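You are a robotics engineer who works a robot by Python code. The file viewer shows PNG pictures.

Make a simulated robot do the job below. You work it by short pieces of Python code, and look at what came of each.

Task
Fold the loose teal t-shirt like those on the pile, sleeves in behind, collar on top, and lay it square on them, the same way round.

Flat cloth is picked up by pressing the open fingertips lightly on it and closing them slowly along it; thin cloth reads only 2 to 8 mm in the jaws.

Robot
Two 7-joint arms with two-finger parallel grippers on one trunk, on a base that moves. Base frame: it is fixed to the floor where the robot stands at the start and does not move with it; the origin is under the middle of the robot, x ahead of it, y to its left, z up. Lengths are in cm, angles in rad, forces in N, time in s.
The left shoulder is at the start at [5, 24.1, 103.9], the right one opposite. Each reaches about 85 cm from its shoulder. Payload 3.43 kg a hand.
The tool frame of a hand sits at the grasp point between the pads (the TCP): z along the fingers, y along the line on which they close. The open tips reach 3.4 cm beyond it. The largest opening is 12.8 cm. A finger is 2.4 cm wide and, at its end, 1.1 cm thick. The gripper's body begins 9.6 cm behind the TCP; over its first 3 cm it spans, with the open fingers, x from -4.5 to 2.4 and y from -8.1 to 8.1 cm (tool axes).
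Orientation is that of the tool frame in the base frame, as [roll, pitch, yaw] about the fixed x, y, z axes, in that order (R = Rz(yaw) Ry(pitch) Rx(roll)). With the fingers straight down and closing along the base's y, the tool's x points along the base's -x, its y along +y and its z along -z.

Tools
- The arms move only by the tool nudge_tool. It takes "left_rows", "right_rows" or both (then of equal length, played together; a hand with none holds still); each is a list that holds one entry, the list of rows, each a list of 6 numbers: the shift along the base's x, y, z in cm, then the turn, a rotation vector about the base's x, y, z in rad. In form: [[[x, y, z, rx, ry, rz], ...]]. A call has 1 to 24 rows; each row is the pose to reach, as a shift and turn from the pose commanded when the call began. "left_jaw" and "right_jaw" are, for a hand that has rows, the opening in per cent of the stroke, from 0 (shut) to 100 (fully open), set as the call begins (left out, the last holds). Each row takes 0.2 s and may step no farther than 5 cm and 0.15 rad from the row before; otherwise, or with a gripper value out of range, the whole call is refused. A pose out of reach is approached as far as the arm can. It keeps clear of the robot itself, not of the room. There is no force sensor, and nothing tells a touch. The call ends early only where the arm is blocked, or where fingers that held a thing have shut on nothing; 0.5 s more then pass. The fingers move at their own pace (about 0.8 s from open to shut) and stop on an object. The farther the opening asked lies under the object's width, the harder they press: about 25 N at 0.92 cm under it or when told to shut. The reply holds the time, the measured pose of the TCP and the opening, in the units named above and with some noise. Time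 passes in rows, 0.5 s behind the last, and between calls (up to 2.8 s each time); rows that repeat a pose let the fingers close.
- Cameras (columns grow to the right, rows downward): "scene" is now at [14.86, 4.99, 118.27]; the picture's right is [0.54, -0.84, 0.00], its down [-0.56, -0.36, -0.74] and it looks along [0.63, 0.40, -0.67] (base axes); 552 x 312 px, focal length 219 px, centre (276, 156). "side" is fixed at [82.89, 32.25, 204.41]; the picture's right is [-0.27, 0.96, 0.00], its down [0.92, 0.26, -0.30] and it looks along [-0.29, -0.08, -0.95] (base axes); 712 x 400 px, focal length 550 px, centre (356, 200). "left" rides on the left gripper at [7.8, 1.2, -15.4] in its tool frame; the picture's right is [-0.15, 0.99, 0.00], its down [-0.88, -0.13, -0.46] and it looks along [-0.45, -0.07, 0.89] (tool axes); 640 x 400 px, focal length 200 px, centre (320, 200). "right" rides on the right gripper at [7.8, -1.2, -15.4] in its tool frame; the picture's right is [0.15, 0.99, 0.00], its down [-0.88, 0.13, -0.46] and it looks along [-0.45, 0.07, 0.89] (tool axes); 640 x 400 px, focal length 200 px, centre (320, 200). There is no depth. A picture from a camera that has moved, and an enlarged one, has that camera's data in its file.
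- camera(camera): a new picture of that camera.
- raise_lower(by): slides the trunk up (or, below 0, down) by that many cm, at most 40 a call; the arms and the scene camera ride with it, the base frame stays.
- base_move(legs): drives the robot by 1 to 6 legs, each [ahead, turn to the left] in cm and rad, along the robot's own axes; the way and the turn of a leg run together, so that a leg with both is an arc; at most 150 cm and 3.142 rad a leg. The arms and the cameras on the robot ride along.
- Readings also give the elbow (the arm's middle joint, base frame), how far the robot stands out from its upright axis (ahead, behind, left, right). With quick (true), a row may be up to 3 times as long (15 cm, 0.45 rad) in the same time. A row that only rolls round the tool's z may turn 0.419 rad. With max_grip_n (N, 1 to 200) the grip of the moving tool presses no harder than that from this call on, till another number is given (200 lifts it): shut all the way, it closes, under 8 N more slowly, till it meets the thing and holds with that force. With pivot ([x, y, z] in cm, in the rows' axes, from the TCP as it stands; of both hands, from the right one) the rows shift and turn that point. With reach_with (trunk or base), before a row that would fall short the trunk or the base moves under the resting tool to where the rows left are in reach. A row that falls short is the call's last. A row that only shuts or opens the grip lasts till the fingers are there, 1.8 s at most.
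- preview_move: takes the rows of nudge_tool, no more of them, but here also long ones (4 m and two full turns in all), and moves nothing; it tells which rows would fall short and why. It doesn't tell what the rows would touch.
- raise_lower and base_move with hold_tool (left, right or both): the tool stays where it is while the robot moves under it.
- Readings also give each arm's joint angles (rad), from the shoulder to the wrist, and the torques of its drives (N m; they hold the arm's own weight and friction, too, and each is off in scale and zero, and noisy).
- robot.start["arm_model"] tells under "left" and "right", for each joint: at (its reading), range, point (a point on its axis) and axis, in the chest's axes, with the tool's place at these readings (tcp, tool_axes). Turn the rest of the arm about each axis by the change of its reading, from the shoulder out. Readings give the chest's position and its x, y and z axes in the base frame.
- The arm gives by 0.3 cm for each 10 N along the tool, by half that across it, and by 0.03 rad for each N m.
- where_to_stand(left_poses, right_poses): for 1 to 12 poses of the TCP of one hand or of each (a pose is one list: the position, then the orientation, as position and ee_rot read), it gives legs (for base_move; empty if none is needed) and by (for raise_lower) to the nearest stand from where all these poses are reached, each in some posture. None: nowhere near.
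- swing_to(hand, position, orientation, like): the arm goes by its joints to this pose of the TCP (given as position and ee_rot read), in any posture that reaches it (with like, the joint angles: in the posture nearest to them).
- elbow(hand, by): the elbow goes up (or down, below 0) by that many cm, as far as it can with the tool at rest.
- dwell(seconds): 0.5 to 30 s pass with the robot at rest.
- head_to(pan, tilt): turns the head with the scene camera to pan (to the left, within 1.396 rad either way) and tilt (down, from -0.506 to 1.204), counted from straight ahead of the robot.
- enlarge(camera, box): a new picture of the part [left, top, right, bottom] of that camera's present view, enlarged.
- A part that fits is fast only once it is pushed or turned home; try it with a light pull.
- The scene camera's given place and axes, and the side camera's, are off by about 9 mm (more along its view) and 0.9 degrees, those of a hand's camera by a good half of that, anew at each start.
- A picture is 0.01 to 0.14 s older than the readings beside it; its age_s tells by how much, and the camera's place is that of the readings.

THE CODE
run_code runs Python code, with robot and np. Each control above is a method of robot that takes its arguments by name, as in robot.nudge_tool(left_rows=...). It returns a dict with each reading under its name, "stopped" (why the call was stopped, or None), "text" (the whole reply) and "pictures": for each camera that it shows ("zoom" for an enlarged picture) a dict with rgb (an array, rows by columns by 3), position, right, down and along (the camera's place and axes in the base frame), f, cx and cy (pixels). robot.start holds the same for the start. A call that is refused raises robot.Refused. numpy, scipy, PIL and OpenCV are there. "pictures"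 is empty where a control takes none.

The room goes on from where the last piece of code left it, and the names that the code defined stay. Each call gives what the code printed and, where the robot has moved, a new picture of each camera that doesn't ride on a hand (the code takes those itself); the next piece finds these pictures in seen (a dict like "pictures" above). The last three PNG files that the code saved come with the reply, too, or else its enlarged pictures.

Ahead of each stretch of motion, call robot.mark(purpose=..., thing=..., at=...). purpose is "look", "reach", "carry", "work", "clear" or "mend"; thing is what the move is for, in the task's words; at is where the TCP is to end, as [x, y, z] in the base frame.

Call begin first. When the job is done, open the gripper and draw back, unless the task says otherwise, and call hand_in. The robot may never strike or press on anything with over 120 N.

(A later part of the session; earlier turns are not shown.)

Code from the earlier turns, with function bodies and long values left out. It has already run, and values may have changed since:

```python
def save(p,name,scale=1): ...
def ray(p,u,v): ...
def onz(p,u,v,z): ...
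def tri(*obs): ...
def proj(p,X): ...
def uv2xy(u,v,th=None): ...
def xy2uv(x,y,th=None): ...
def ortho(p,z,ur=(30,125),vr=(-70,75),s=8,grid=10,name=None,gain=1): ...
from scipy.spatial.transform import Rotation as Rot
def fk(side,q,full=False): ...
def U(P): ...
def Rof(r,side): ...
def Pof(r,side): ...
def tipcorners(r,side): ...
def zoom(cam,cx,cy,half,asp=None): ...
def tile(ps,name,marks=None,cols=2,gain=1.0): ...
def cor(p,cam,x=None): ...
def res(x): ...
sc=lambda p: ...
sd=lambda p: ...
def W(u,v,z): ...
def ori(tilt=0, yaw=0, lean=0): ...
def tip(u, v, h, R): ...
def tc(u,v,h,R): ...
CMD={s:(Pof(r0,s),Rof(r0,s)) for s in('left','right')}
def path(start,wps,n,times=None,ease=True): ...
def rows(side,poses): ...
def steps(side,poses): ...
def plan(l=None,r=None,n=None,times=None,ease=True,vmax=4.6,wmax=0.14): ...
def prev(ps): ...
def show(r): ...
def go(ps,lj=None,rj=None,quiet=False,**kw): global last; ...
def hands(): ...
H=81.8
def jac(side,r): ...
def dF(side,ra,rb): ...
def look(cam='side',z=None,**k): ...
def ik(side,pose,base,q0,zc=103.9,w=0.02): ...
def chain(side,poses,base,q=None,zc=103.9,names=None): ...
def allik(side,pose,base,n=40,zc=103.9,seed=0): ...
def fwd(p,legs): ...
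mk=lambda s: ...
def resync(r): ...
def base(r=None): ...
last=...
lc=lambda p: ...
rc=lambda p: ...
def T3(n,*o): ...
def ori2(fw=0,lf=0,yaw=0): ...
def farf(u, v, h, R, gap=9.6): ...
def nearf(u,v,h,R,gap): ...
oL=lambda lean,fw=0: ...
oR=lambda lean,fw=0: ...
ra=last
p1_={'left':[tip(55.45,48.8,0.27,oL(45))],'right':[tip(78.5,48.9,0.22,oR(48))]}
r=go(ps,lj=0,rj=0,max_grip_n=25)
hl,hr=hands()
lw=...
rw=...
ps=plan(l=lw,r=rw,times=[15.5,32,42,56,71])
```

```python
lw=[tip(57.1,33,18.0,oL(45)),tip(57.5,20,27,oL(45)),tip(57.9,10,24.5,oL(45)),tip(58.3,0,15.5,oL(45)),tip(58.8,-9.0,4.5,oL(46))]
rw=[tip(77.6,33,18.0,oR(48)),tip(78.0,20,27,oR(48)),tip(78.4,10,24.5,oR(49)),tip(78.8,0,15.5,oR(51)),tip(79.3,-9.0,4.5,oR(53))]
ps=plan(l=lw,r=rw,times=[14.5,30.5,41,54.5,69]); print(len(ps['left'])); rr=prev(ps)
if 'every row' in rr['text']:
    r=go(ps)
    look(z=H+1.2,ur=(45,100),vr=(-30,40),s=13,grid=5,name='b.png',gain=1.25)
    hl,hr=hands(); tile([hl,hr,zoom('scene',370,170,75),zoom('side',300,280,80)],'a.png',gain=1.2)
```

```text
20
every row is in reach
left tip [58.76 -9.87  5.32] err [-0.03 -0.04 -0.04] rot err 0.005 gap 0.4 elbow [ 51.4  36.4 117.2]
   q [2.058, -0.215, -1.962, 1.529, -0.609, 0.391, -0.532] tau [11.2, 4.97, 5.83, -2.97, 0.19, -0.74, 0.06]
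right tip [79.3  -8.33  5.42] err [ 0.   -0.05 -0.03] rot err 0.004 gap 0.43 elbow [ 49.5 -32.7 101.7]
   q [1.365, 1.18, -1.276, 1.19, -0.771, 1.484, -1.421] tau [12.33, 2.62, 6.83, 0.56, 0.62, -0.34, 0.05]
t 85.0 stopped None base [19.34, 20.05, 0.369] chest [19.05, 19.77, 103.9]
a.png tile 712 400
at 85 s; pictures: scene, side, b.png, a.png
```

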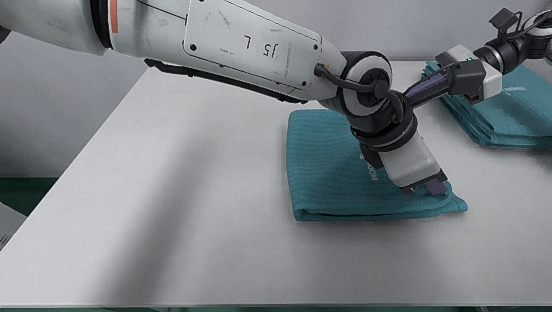

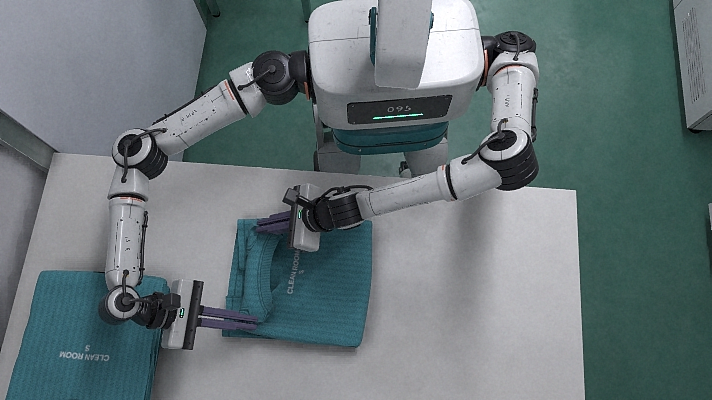

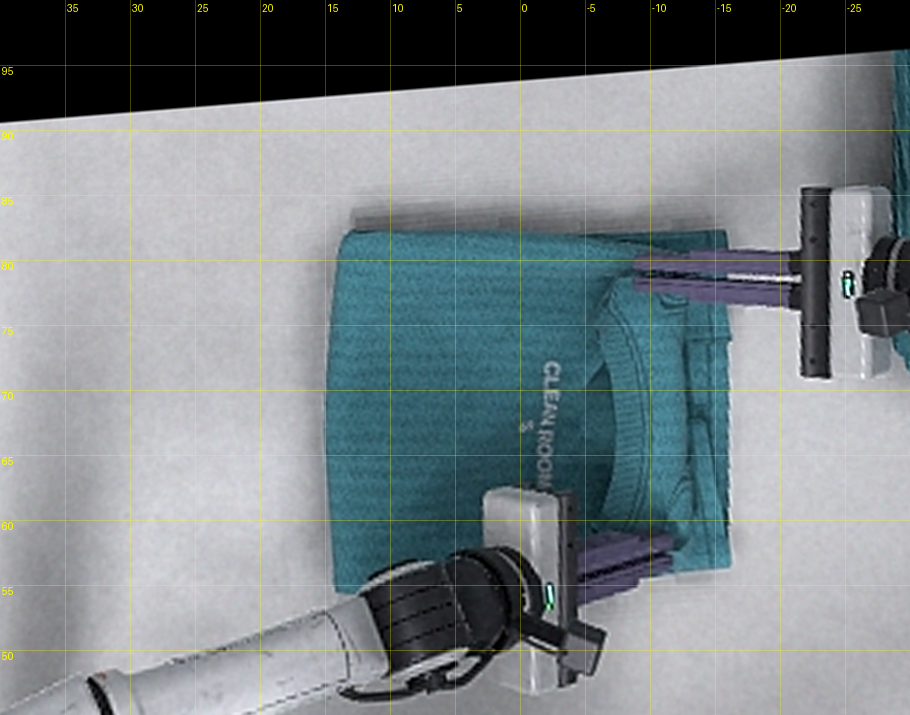

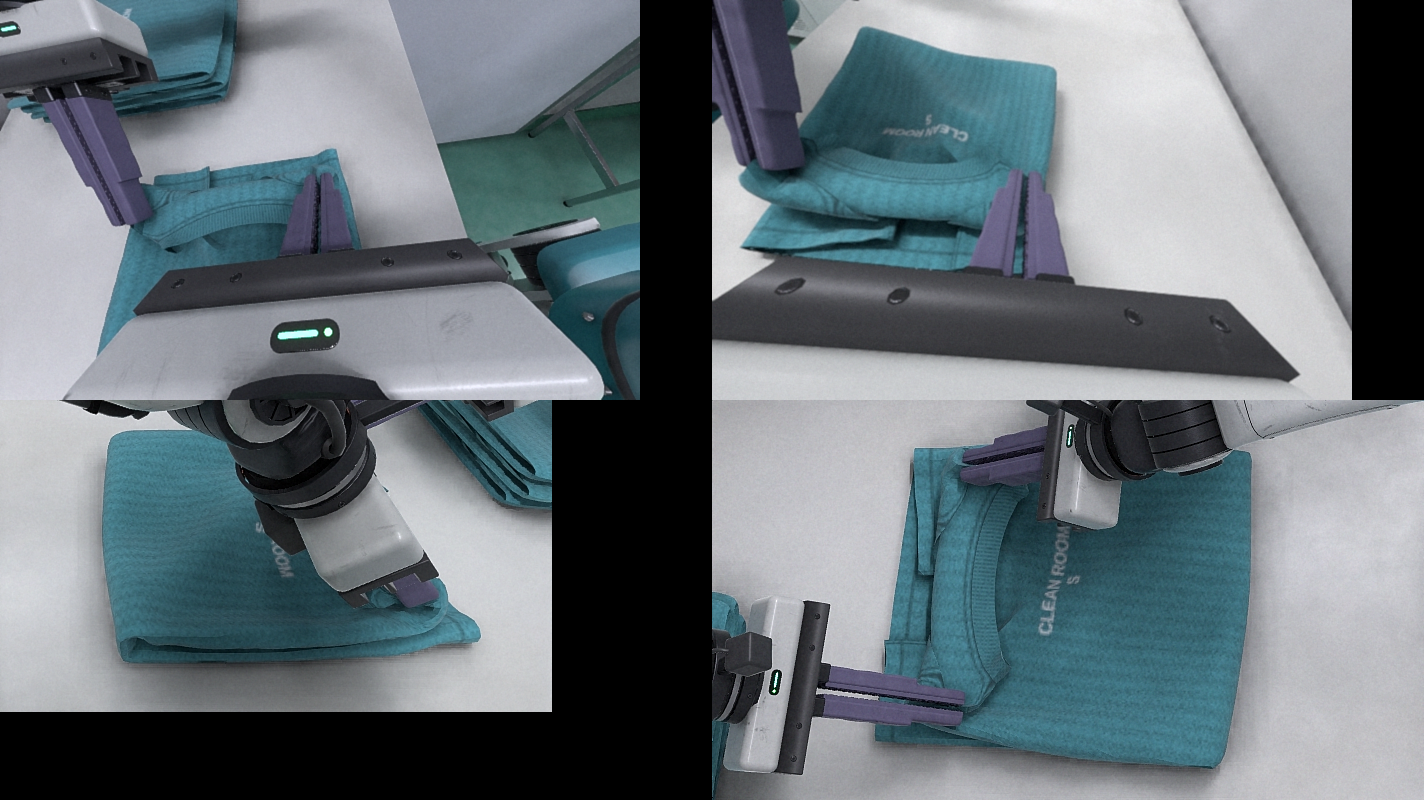

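```python
robot.mark(purpose='mend',thing='loose teal t-shirt: set the cross crease 2.5 cm farther from the hem',at=list(tip(58.6,-4,4.5,oL(30))[0]))
lw=[tip(58.4,1,14.5,oL(42)),tip(58.0,12,22.5,oL(38)),tip(57.6,22.5,23,oL(35))]
rw=[tip(78.9,1,14.5,oR(55)),tip(78.5,12,22.5,oR(57)),tip(78.1,22.5,23,oR(58))]
ps=plan(l=lw,r=rw,times=[14,27.5,38]); print(len(ps['left'])); rr=prev(ps)
if 'every row' in rr['text']:
    r=go(ps)
    hl,hr=hands(); tile([hl,hr,zoom('scene',290,150,90),zoom('side',350,280,85)],'a.png',gain=1.2)
```

```text
12
every row is in reach
left tip [57.6  21.49 23.63] err [ 0.01 -0.02 -0.06] rot err 0.005 gap 0.4 elbow [ 38.5  59.7 122.8]
   q [2.402, 0.635, -1.84, 1.775, -0.499, 1.203, -0.7] tau [9.97, -1.19, 5.59, -4.29, 0.57, -0.44, 0.05]
right tip [78.08 23.14 24.  ] err [-0.02 -0.   -0.02] rot err 0.002 gap 0.43 elbow [ 59.4 -20.4 108.6]
   q [1.737, 0.656, -1.302, 1.363, -0.894, 1.14, -0.684] tau [15.42, 0.98, 7.39, -0.28, 0.34, -0.9, 0.04]
t 88.1 stopped None base [19.34, 20.05, 0.369] chest [19.07, 19.75, 103.84]
a.png tile 712 400
at 89 s; pictures: scene, side, a.png
```

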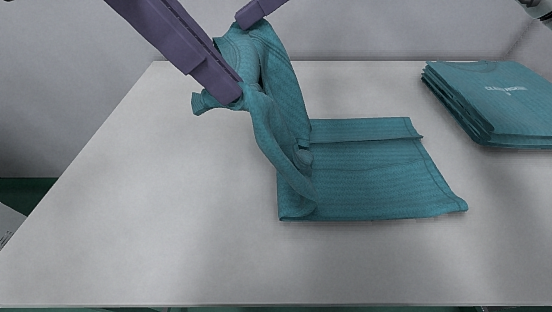

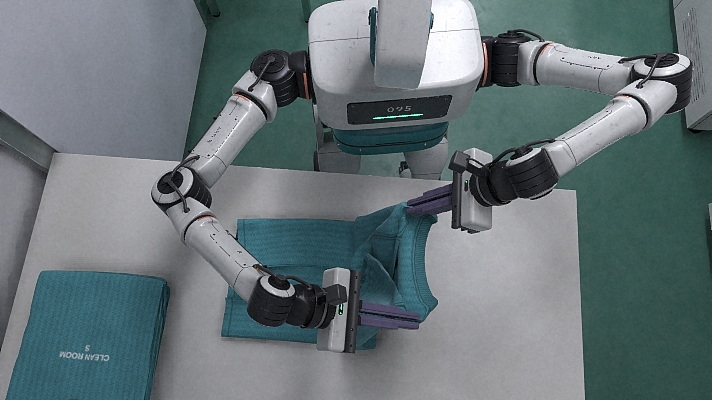

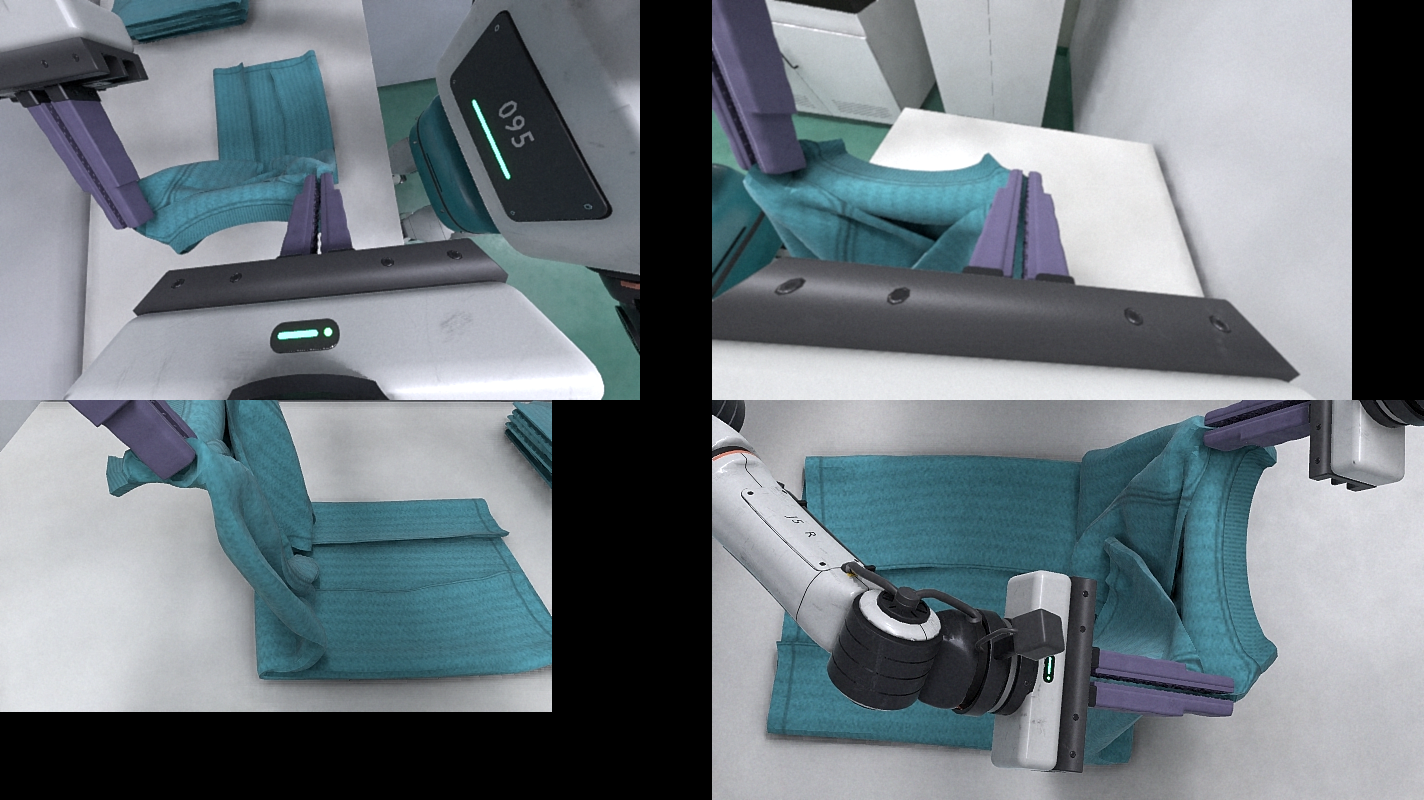

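```python
look(z=H+0.7,ur=(45,90),vr=(-20,35),s=14,grid=5,name='a.png',gain=1.25)
look('scene',z=H+0.7,ur=(45,90),vr=(-20,35),s=14,grid=5,name='b.png',gain=1.2)
```

```text
at 89 s; pictures: a.png, b.png
```

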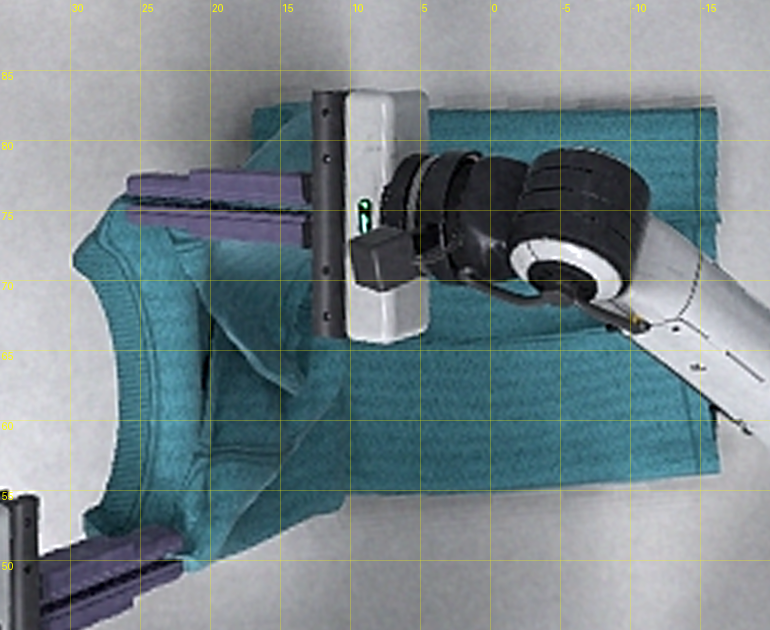

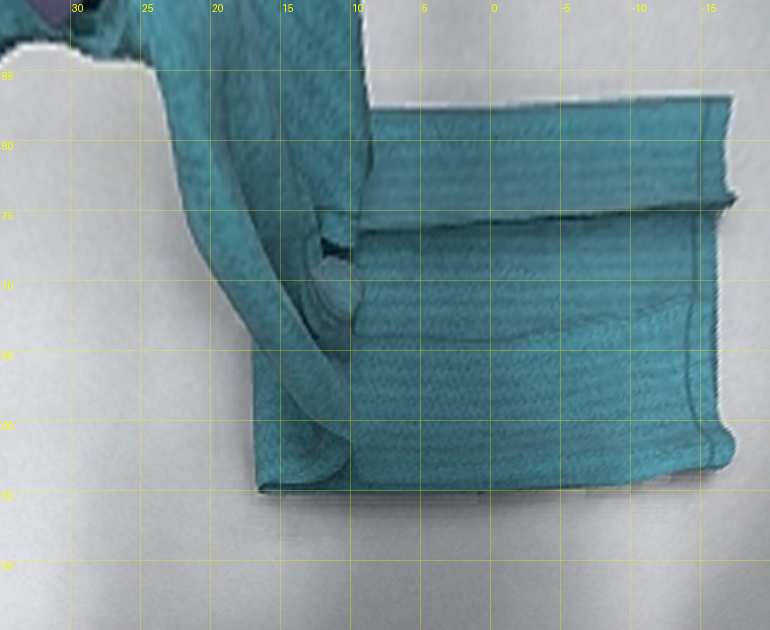

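```python
robot.mark(purpose='work',thing='loose teal t-shirt: lay the collar half on the hem half',at=list(tip(58.6,-4,4,oL(28))[0]))
lw=[tip(57.9,13,20,oL(32)),tip(58.3,3.5,12.5,oL(29)),tip(58.7,-3.8,4.2,oL(28))]
rw=[tip(78.4,13,20,oR(58)),tip(78.8,3.5,12.5,oR(59)),tip(79.2,-3.8,4.2,oR(60))]
ps=plan(l=lw,r=rw,times=[10,22,33],n=12); rr=prev(ps)
if 'every row' in rr['text']:
    r=go(ps)
    look(z=H+1.5,ur=(45,95),vr=(-30,30),s=14,grid=5,name='b.png',gain=1.25)
    hl,hr=hands(); tile([hl,hr,zoom('scene',370,170,75),zoom('side',300,280,80)],'a.png',gain=1.2)
```

```text
every row is in reach
left tip [58.72 -4.92  4.8 ] err [ 0.03 -0.06  0.03] rot err 0.002 gap 0.4 elbow [ 53.   37.2 113.2]
   q [1.897, -0.192, -1.669, 1.45, -1.155, 0.972, -0.159] tau [10.67, 3.55, 6.93, -1.85, 0.09, -0.58, -0.01]
right tip [79.19 -3.19  5.21] err [-0.01  0.01 -0.02] rot err 0.004 gap 0.43 elbow [ 49.7 -32.4 100.4]
   q [1.283, 1.159, -1.255, 1.272, -0.67, 1.354, -1.424] tau [12.54, 3.85, 6.91, 0.84, 0.72, -0.31, 0.04]
t 92.4 stopped None base [19.34, 20.05, 0.369] chest [19.06, 19.77, 103.77]
a.png tile 712 400
at 92 s; pictures: scene, side, b.png, a.png
```

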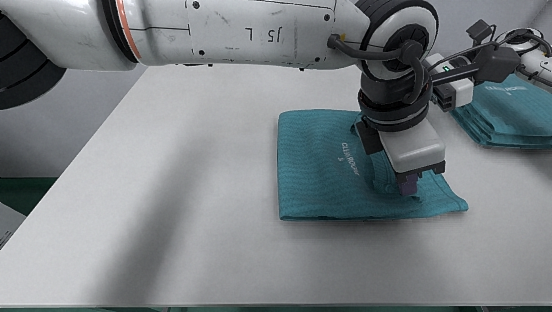

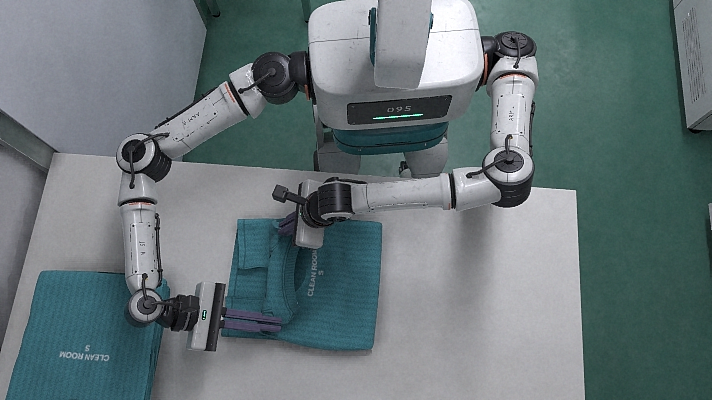

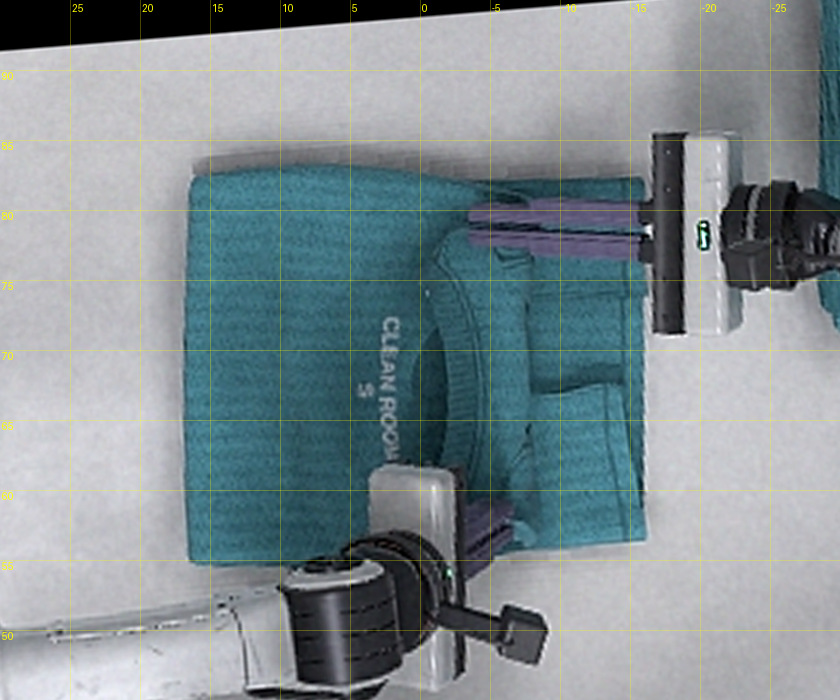

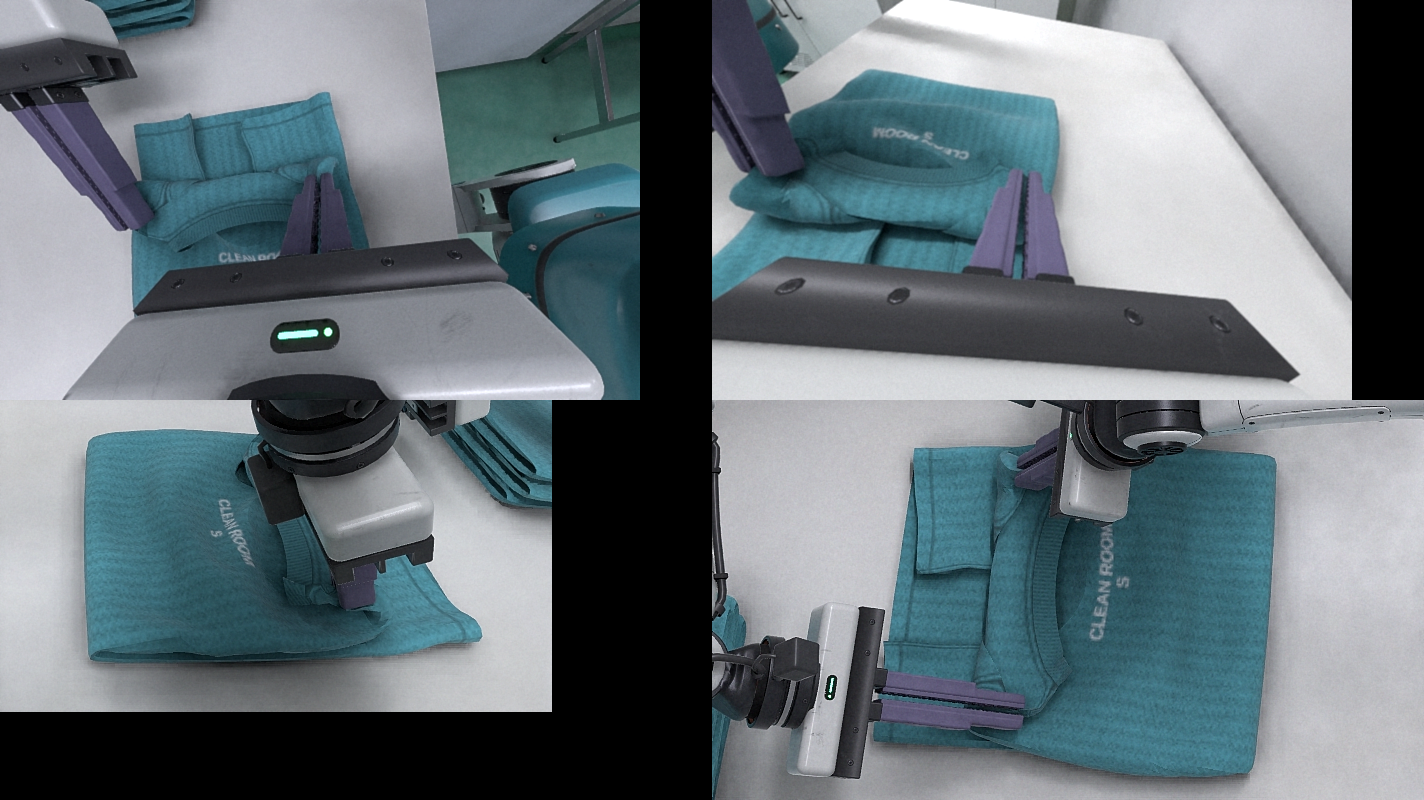

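```python
show(last)
r=go(plan(l=[tip(58.5,-5.2,3.0,oL(27))],r=[tip(79.3,-5.2,3.0,oR(60))],n=3),quiet=True)
robot.mark(purpose='clear',thing='loose teal t-shirt, shoulder corners',at=list(tip(57.5,-4,9,oL(27))[0]))
ps=plan(l=[tip(57.7,-5.6,3.8,oL(27)),tip(57.5,-4,9,oL(27))],r=[tip(80.1,-6.2,3.8,oR(57)),tip(80,-7,9,oR(45))],n=5,times=[1,2.2])
ps={s:[CMD[s]]*2+p for s,p in ps.items()}
rr=prev(ps)
r=go(ps,lj=3.6,rj=3.6,max_grip_n=200)
look(z=H+1.8,ur=(45,95),vr=(-30,30),s=14,grid=5,name='b.png',gain=1.25)
hl,hr=hands(); tile([hl,hr,zoom('scene',370,170,75),zoom('side',300,280,80)],'a.png',gain=1.2)
```

```text
left tip [58.72 -4.92  4.8 ] err [ 0.03 -0.06  0.03] rot err 0.002 gap 0.4 elbow [ 53.   37.2 113.2]
   q [1.897, -0.192, -1.669, 1.45, -1.155, 0.972, -0.159] tau [10.67, 3.55, 6.93, -1.85, 0.09, -0.58, -0.01]
right tip [79.19 -3.19  5.21] err [-0.01  0.01 -0.02] rot err 0.004 gap 0.43 elbow [ 49.7 -32.4 100.4]
   q [1.283, 1.159, -1.255, 1.272, -0.67, 1.354, -1.424] tau [12.54, 3.85, 6.91, 0.84, 0.72, -0.31, 0.04]
t 92.4 stopped None base [19.34, 20.05, 0.369] chest [19.06, 19.77, 103.77]
every row is in reach
left tip [57.51 -5.1   9.53] err [ 0.01 -0.03 -0.01] rot err 0.002 gap 3.6 elbow [ 52.1  36.7 115.6]
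   q [1.977, -0.201, -1.583, 1.426, -1.101, 1.072, -0.138] tau [10.24, 3.5, 6.24, -2.7, 0.12, -0.43, -0.06]
right tip [80.03 -6.22  9.9 ] err [ 0.04 -0.08  0.05] rot err 0.002 gap 3.64 elbow [ 51.4 -31.3 103.7]
   q [1.529, 1.105, -1.267, 1.229, -0.93, 1.557, -1.206] tau [12.32, 0.87, 6.75, 0.63, 0.73, -0.32, -0.03]
t 100.2 stopped None base [19.34, 20.05, 0.369] chest [19.07, 19.75, 103.77]
a.png tile 712 400
at 101 s; pictures: scene, side, b.png, a.png
```

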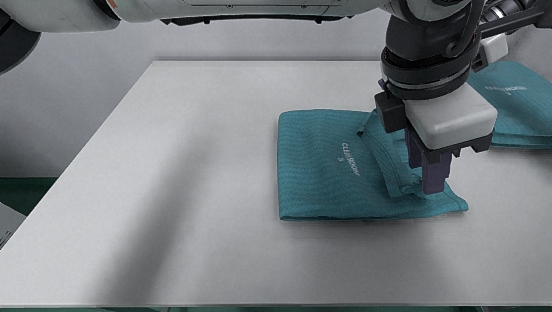

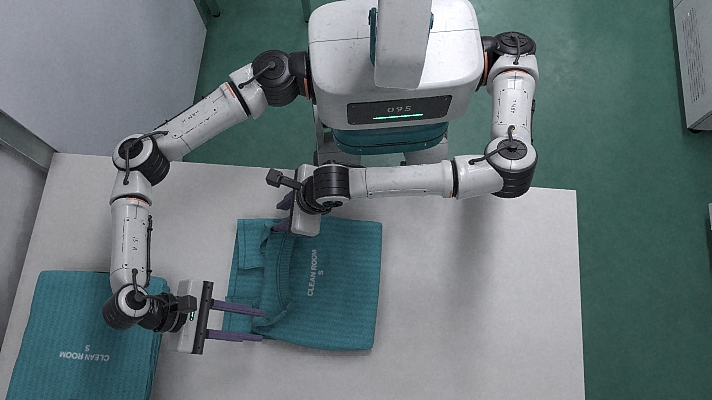

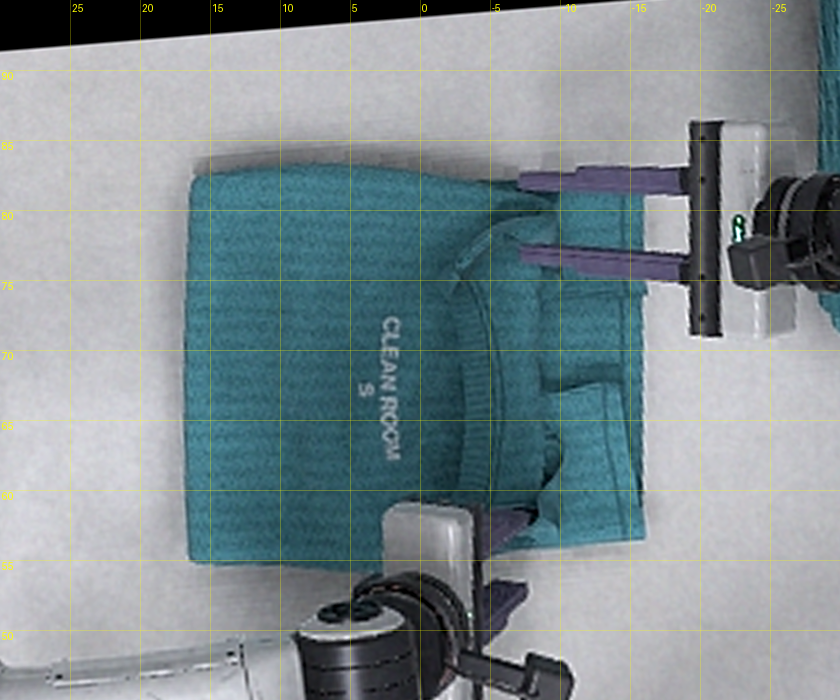

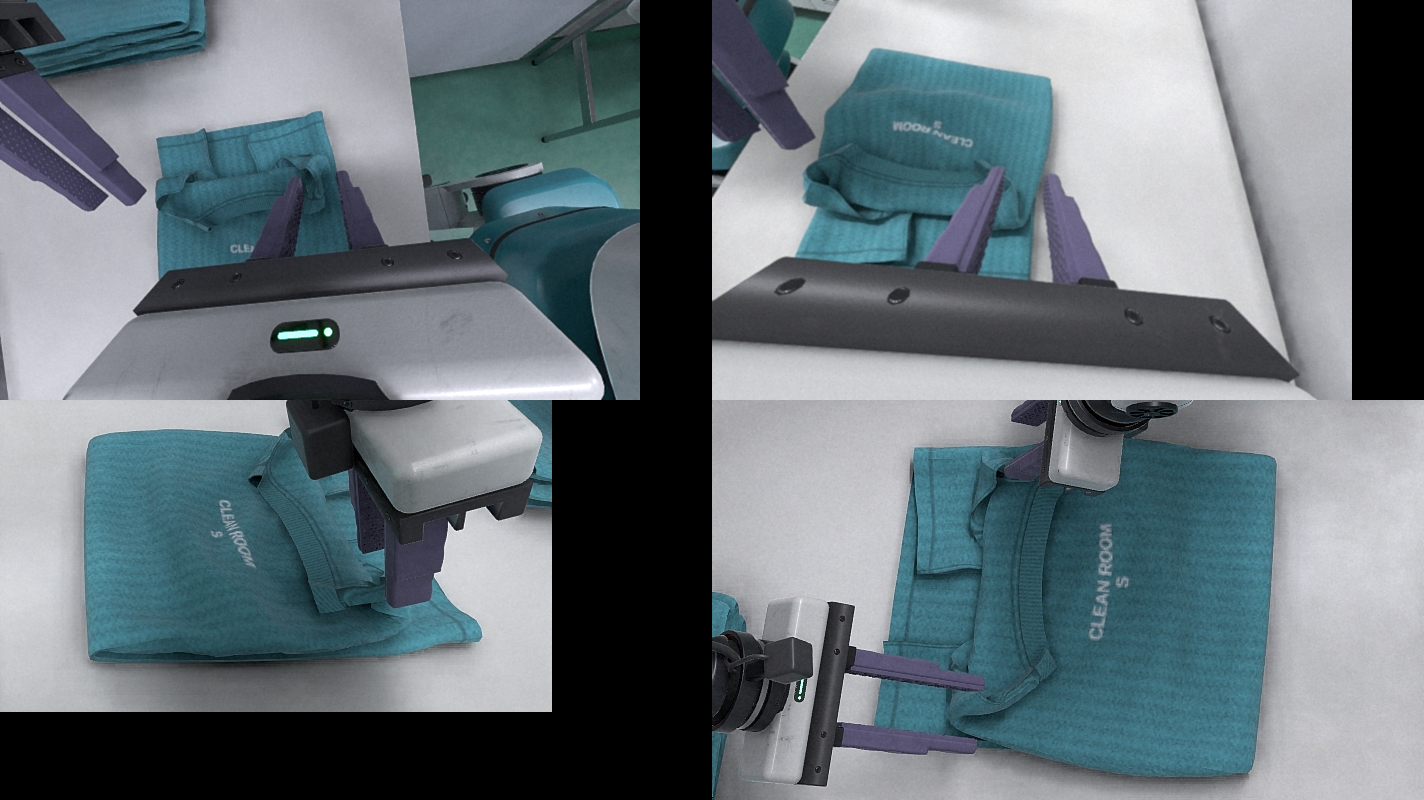

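```python
za=zoom('scene',365,160,50); zb=zoom('side',295,285,70); zr=zoom('right',215,150,85); zlf=zoom('left',245,195,75)
tile([za,zb,zr,zlf],'a.png',gain=1.3)
```

```text
a.png tile 712 400
at 101 s; pictures: a.png
```

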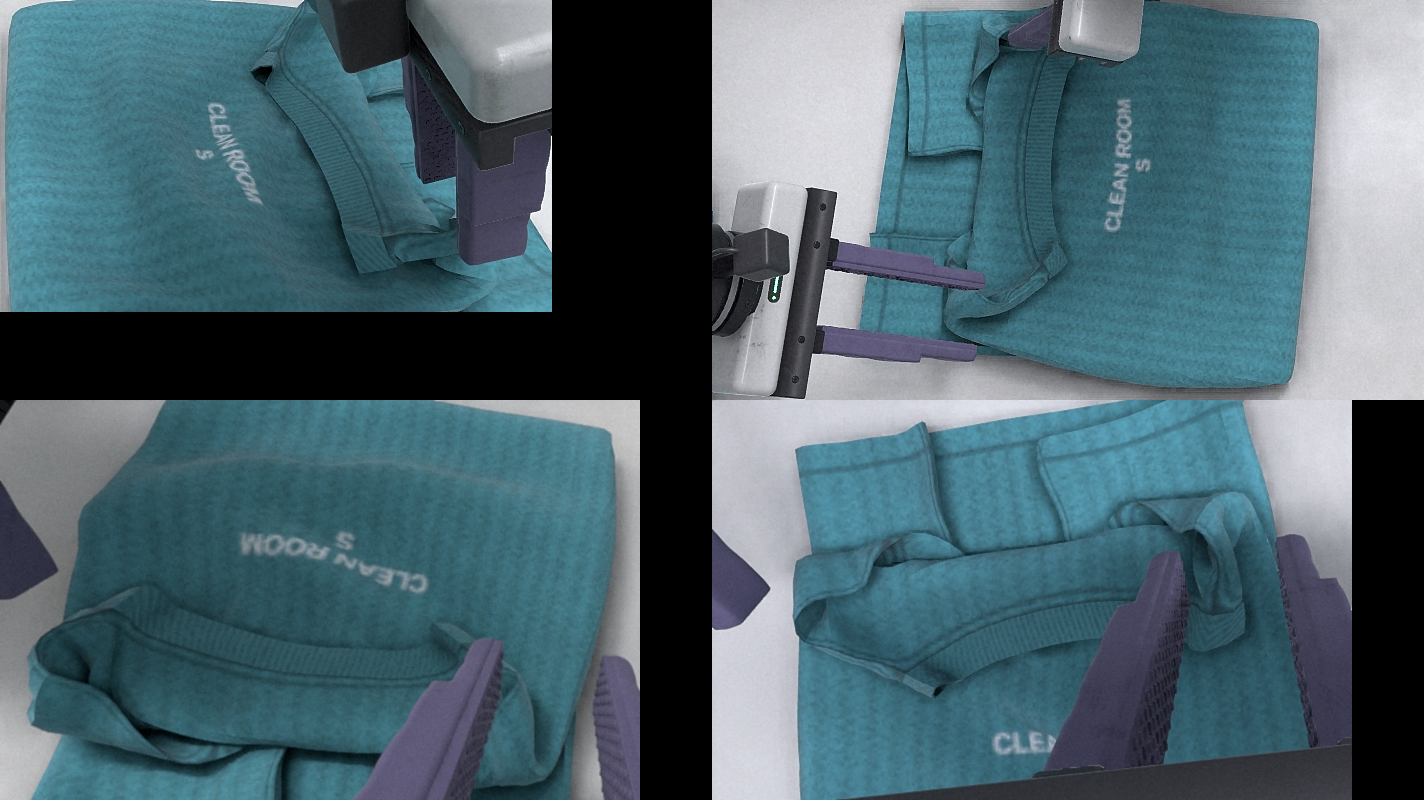

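```python
T3('C',(sc(za),215,108),(sd(zb),1112-712,226),(rc(zr),420,584-400),(lc(zlf),1001-712,744-400))
T3('S',(sc(za),205,155),(sd(zb),1143-712,165),(rc(zr),344,541-400))
T3('M',(sc(za),254,198),(sd(zb),1124-712,105),(rc(zr),249,544-400))
T3('far tip',(sc(za),251,70),(sd(zb),1066-712,263),(rc(zr),432,624-400),(lc(zlf),936-712,696-400))
T3('near tip',(sc(za),359,272),(rc(zr),148,586-400),(lc(zlf),1243-712,637-400))
T3('collar mid',(sc(za),322,165),(sd(zb),1055-712,165),(rc(zr),305,648-400))
```

```text
C [72.   2.2] h 1.8 [0.03, 0.09, 0.17, 0.09]
S [67.2  3.9] h 2.3 [0.14, 0.03, 0.16]
M [63.   2.2] h 3.4 [0.13, 0.03, 0.16]
far tip [74.4 -1. ] h 3.2 [0.28, 0.74, 0.81, 0.16]
near tip [58.1 -1.9] h 3.2 [0.66, 1.11, 0.46]
collar mid [67.1 -3.2] h 2.0 [0.71, 0.71, 0.35]
at 101 s; pictures: none, as the robot has not moved
```

```python
BF=(25.0,-10.0,-12.0)
def relpose(pose,bfrom,bto):
    # the pose at stand bto that is the same, relative to the robot, as pose is at stand bfrom
    Rd=Rot.from_euler('z',bto[2]-bfrom[2],degrees=True).as_matrix()
    return (W(bto[0],bto[1],0)+Rd@(pose[0]-W(bfrom[0],bfrom[1],0)),Rd@pose[1])
B=base()
Lpark=relpose(tip(79.5,-13,9,oL(25)),BF,B); print(U(Lpark[0]))
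Rv=ori2(0,0,-90)
robot.mark(purpose='work',thing='loose teal t-shirt: turn the collar zone flat',at=list(tc(67.5,-14,1.6,Rv)[0]))
n=12
pl=path(CMD['left'],[tip(57,12,10,oL(27)),tip(63,27,10,ori2(-3,-26,100)),Lpark],n,times=[4,8,12.5],ease=False)
pr=path(CMD['right'],[tc(77,-5,8.5,oR(30)),tc(69.5,-0.3,6,oR(6)),tc(67.5,0.7,2.6,Rv)],n,times=[4,9,12])
ps={'left':pl,'right':pr}; print([steps(s,p) for s,p in ps.items()]); rr=prev(ps)
if 'every row' in rr['text']:
    r=go(ps,lj=5.0,rj=10.5)
    print(rr.keys())
    tile([zoom('right',310,190,120),zoom('scene',360,160,65)],'a.png',gain=1.2)
```

```text
[74.6 33.4 94.4]
[(np.float64(4.664596246262156), 0.058671277426172744), (np.float64(2.922089082873442), 0.10617419616298845)]
every row is in reach
left tip [75.14 31.96  9.47] err [ 0.03 -0.09 -0.03] rot err 0.008 gap 5.0 elbow [ 46.6  59.5 111.7]
   q [1.871, 0.576, -1.653, 1.408, -1.114, 1.319, -0.543] tau [14.44, 0.21, 6.51, -1.19, 0.21, -0.45, 0.04]
right tip [67.52  0.71  2.56] err [ 0.01  0.01 -0.04] rot err 0.002 gap 10.48 elbow [ 55.8 -26.6 107. ]
   q [1.717, 0.895, -1.503, 1.948, -1.419, 1.705, -0.34] tau [11.82, 0.63, 6.92, -0.74, -0.03, -0.15, -0.04]
t 103.5 stopped None base [19.34, 20.05, 0.369] chest [19.06, 19.74, 103.86]
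dict_keys(['stopped', 'text', 'every row is in reach', 'pictures'])
a.png tile 640 400
at 103 s; pictures: scene, side, a.png
```

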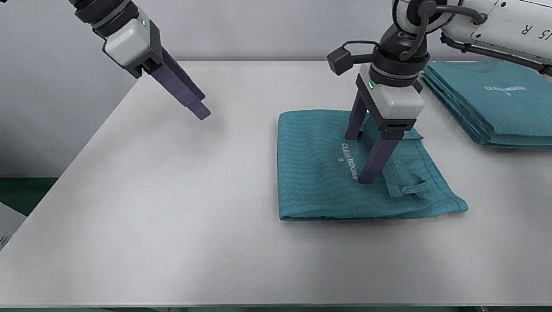

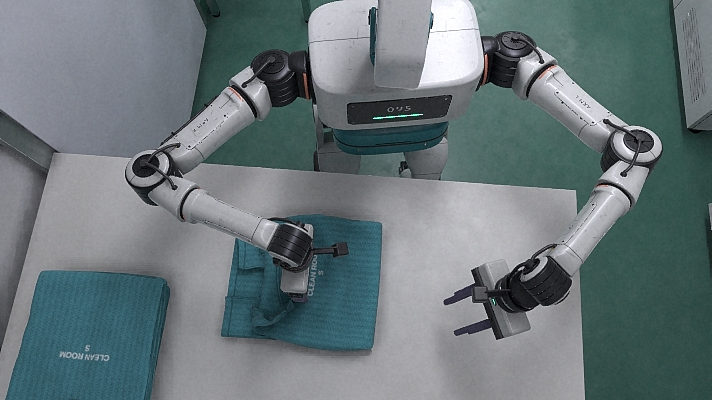

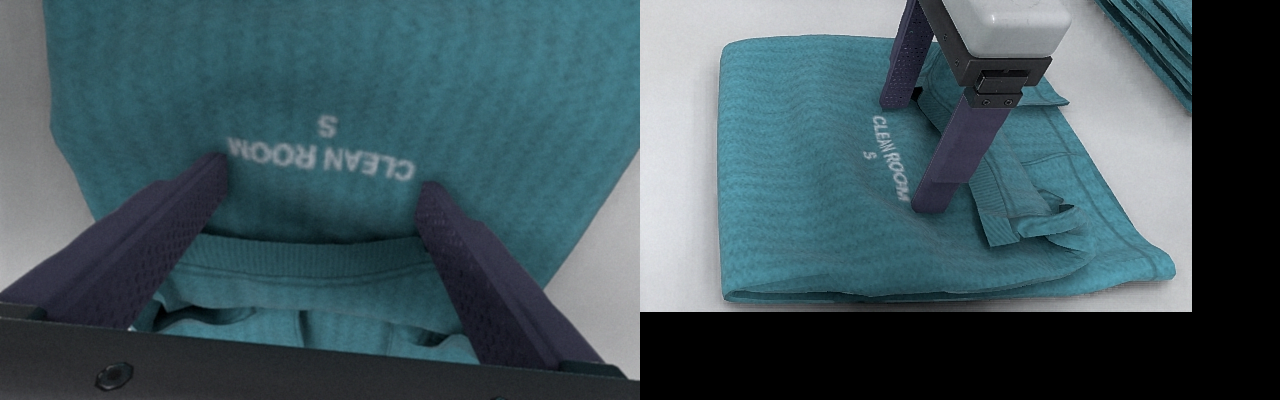

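```python
ra=last
r=go(plan(r=[tc(67.6,-0.8,1.9,Rv),tc(67.9,-5,1.8,Rv),tc(68.2,-11,1.7,Rv)],n=7))
print(dF('right',ra,r))
look(z=H+1.8,ur=(45,95),vr=(-30,30),s=14,grid=5,name='b.png',gain=1.25)
tile([zoom('right',310,190,120),zoom('scene',380,160,70)],'a.png',gain=1.2)
```

```text
left tip [75.13 32.    9.49] err [ 0.   -0.06 -0.01] rot err 0.004 gap 5.0 elbow [ 46.5  59.5 111.7]
   q [1.871, 0.579, -1.653, 1.414, -1.115, 1.318, -0.539] tau [14.06, -0.79, 6.7, -1.44, 0.26, -0.38, 0.0]
right tip [ 68.2  -11.04   1.71] err [-0.   -0.04  0.01] rot err 0.004 gap 10.48 elbow [ 48.6 -33.3 105.4]
   q [1.677, 1.216, -1.478, 1.955, -1.461, 1.733, -0.658] tau [10.46, -0.37, 6.67, -0.64, -0.21, 0.06, 0.07]
t 105.2 stopped None base [19.34, 20.05, 0.369] chest [19.06, 19.76, 103.86]
[ 0.6  1.5 -3.2]
a.png tile 640 400
at 105 s; pictures: scene, side, b.png, a.png
```

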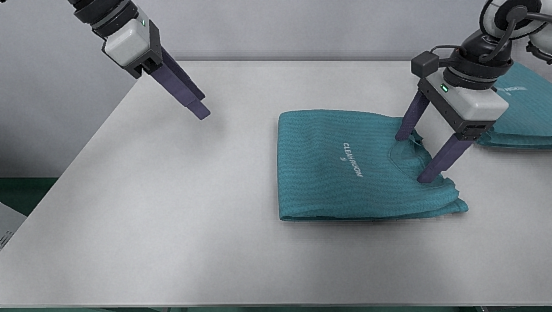

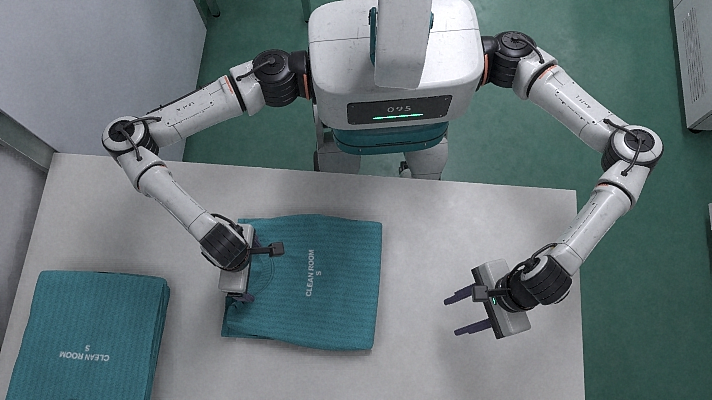

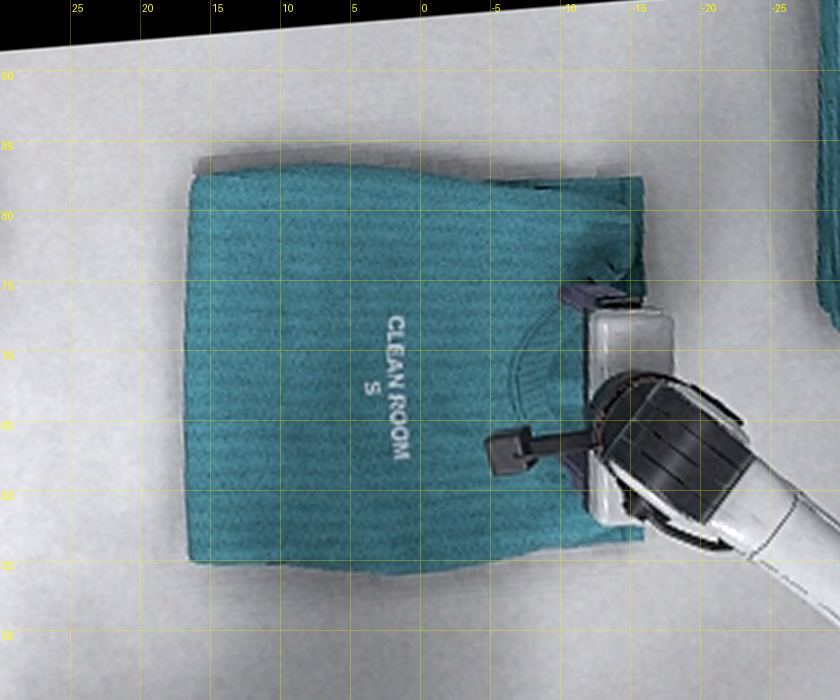

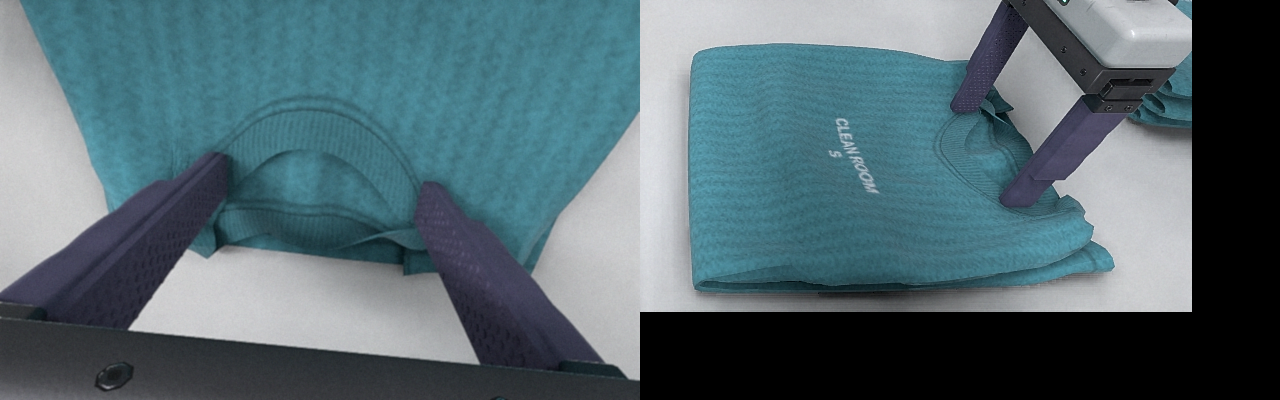

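```python
r=go(plan(r=[tc(68.5,-14,1.6,Rv),tc(68.7,-18,1.45,Rv),tc(67.5,-20,4.5,Rv),tc(64,-20,9,Rv)],n=8),rj=12.0,quiet=True)
look(z=H+1.5,ur=(45,95),vr=(-30,30),s=14,grid=5,name='b.png',gain=1.25)
zr=zoom('right',330,140,130); za=zoom('scene',400,160,65)
tile([zr,za],'a.png',gain=1.2)
```

```text
a.png tile 640 400
at 107 s; pictures: scene, side, b.png, a.png
```

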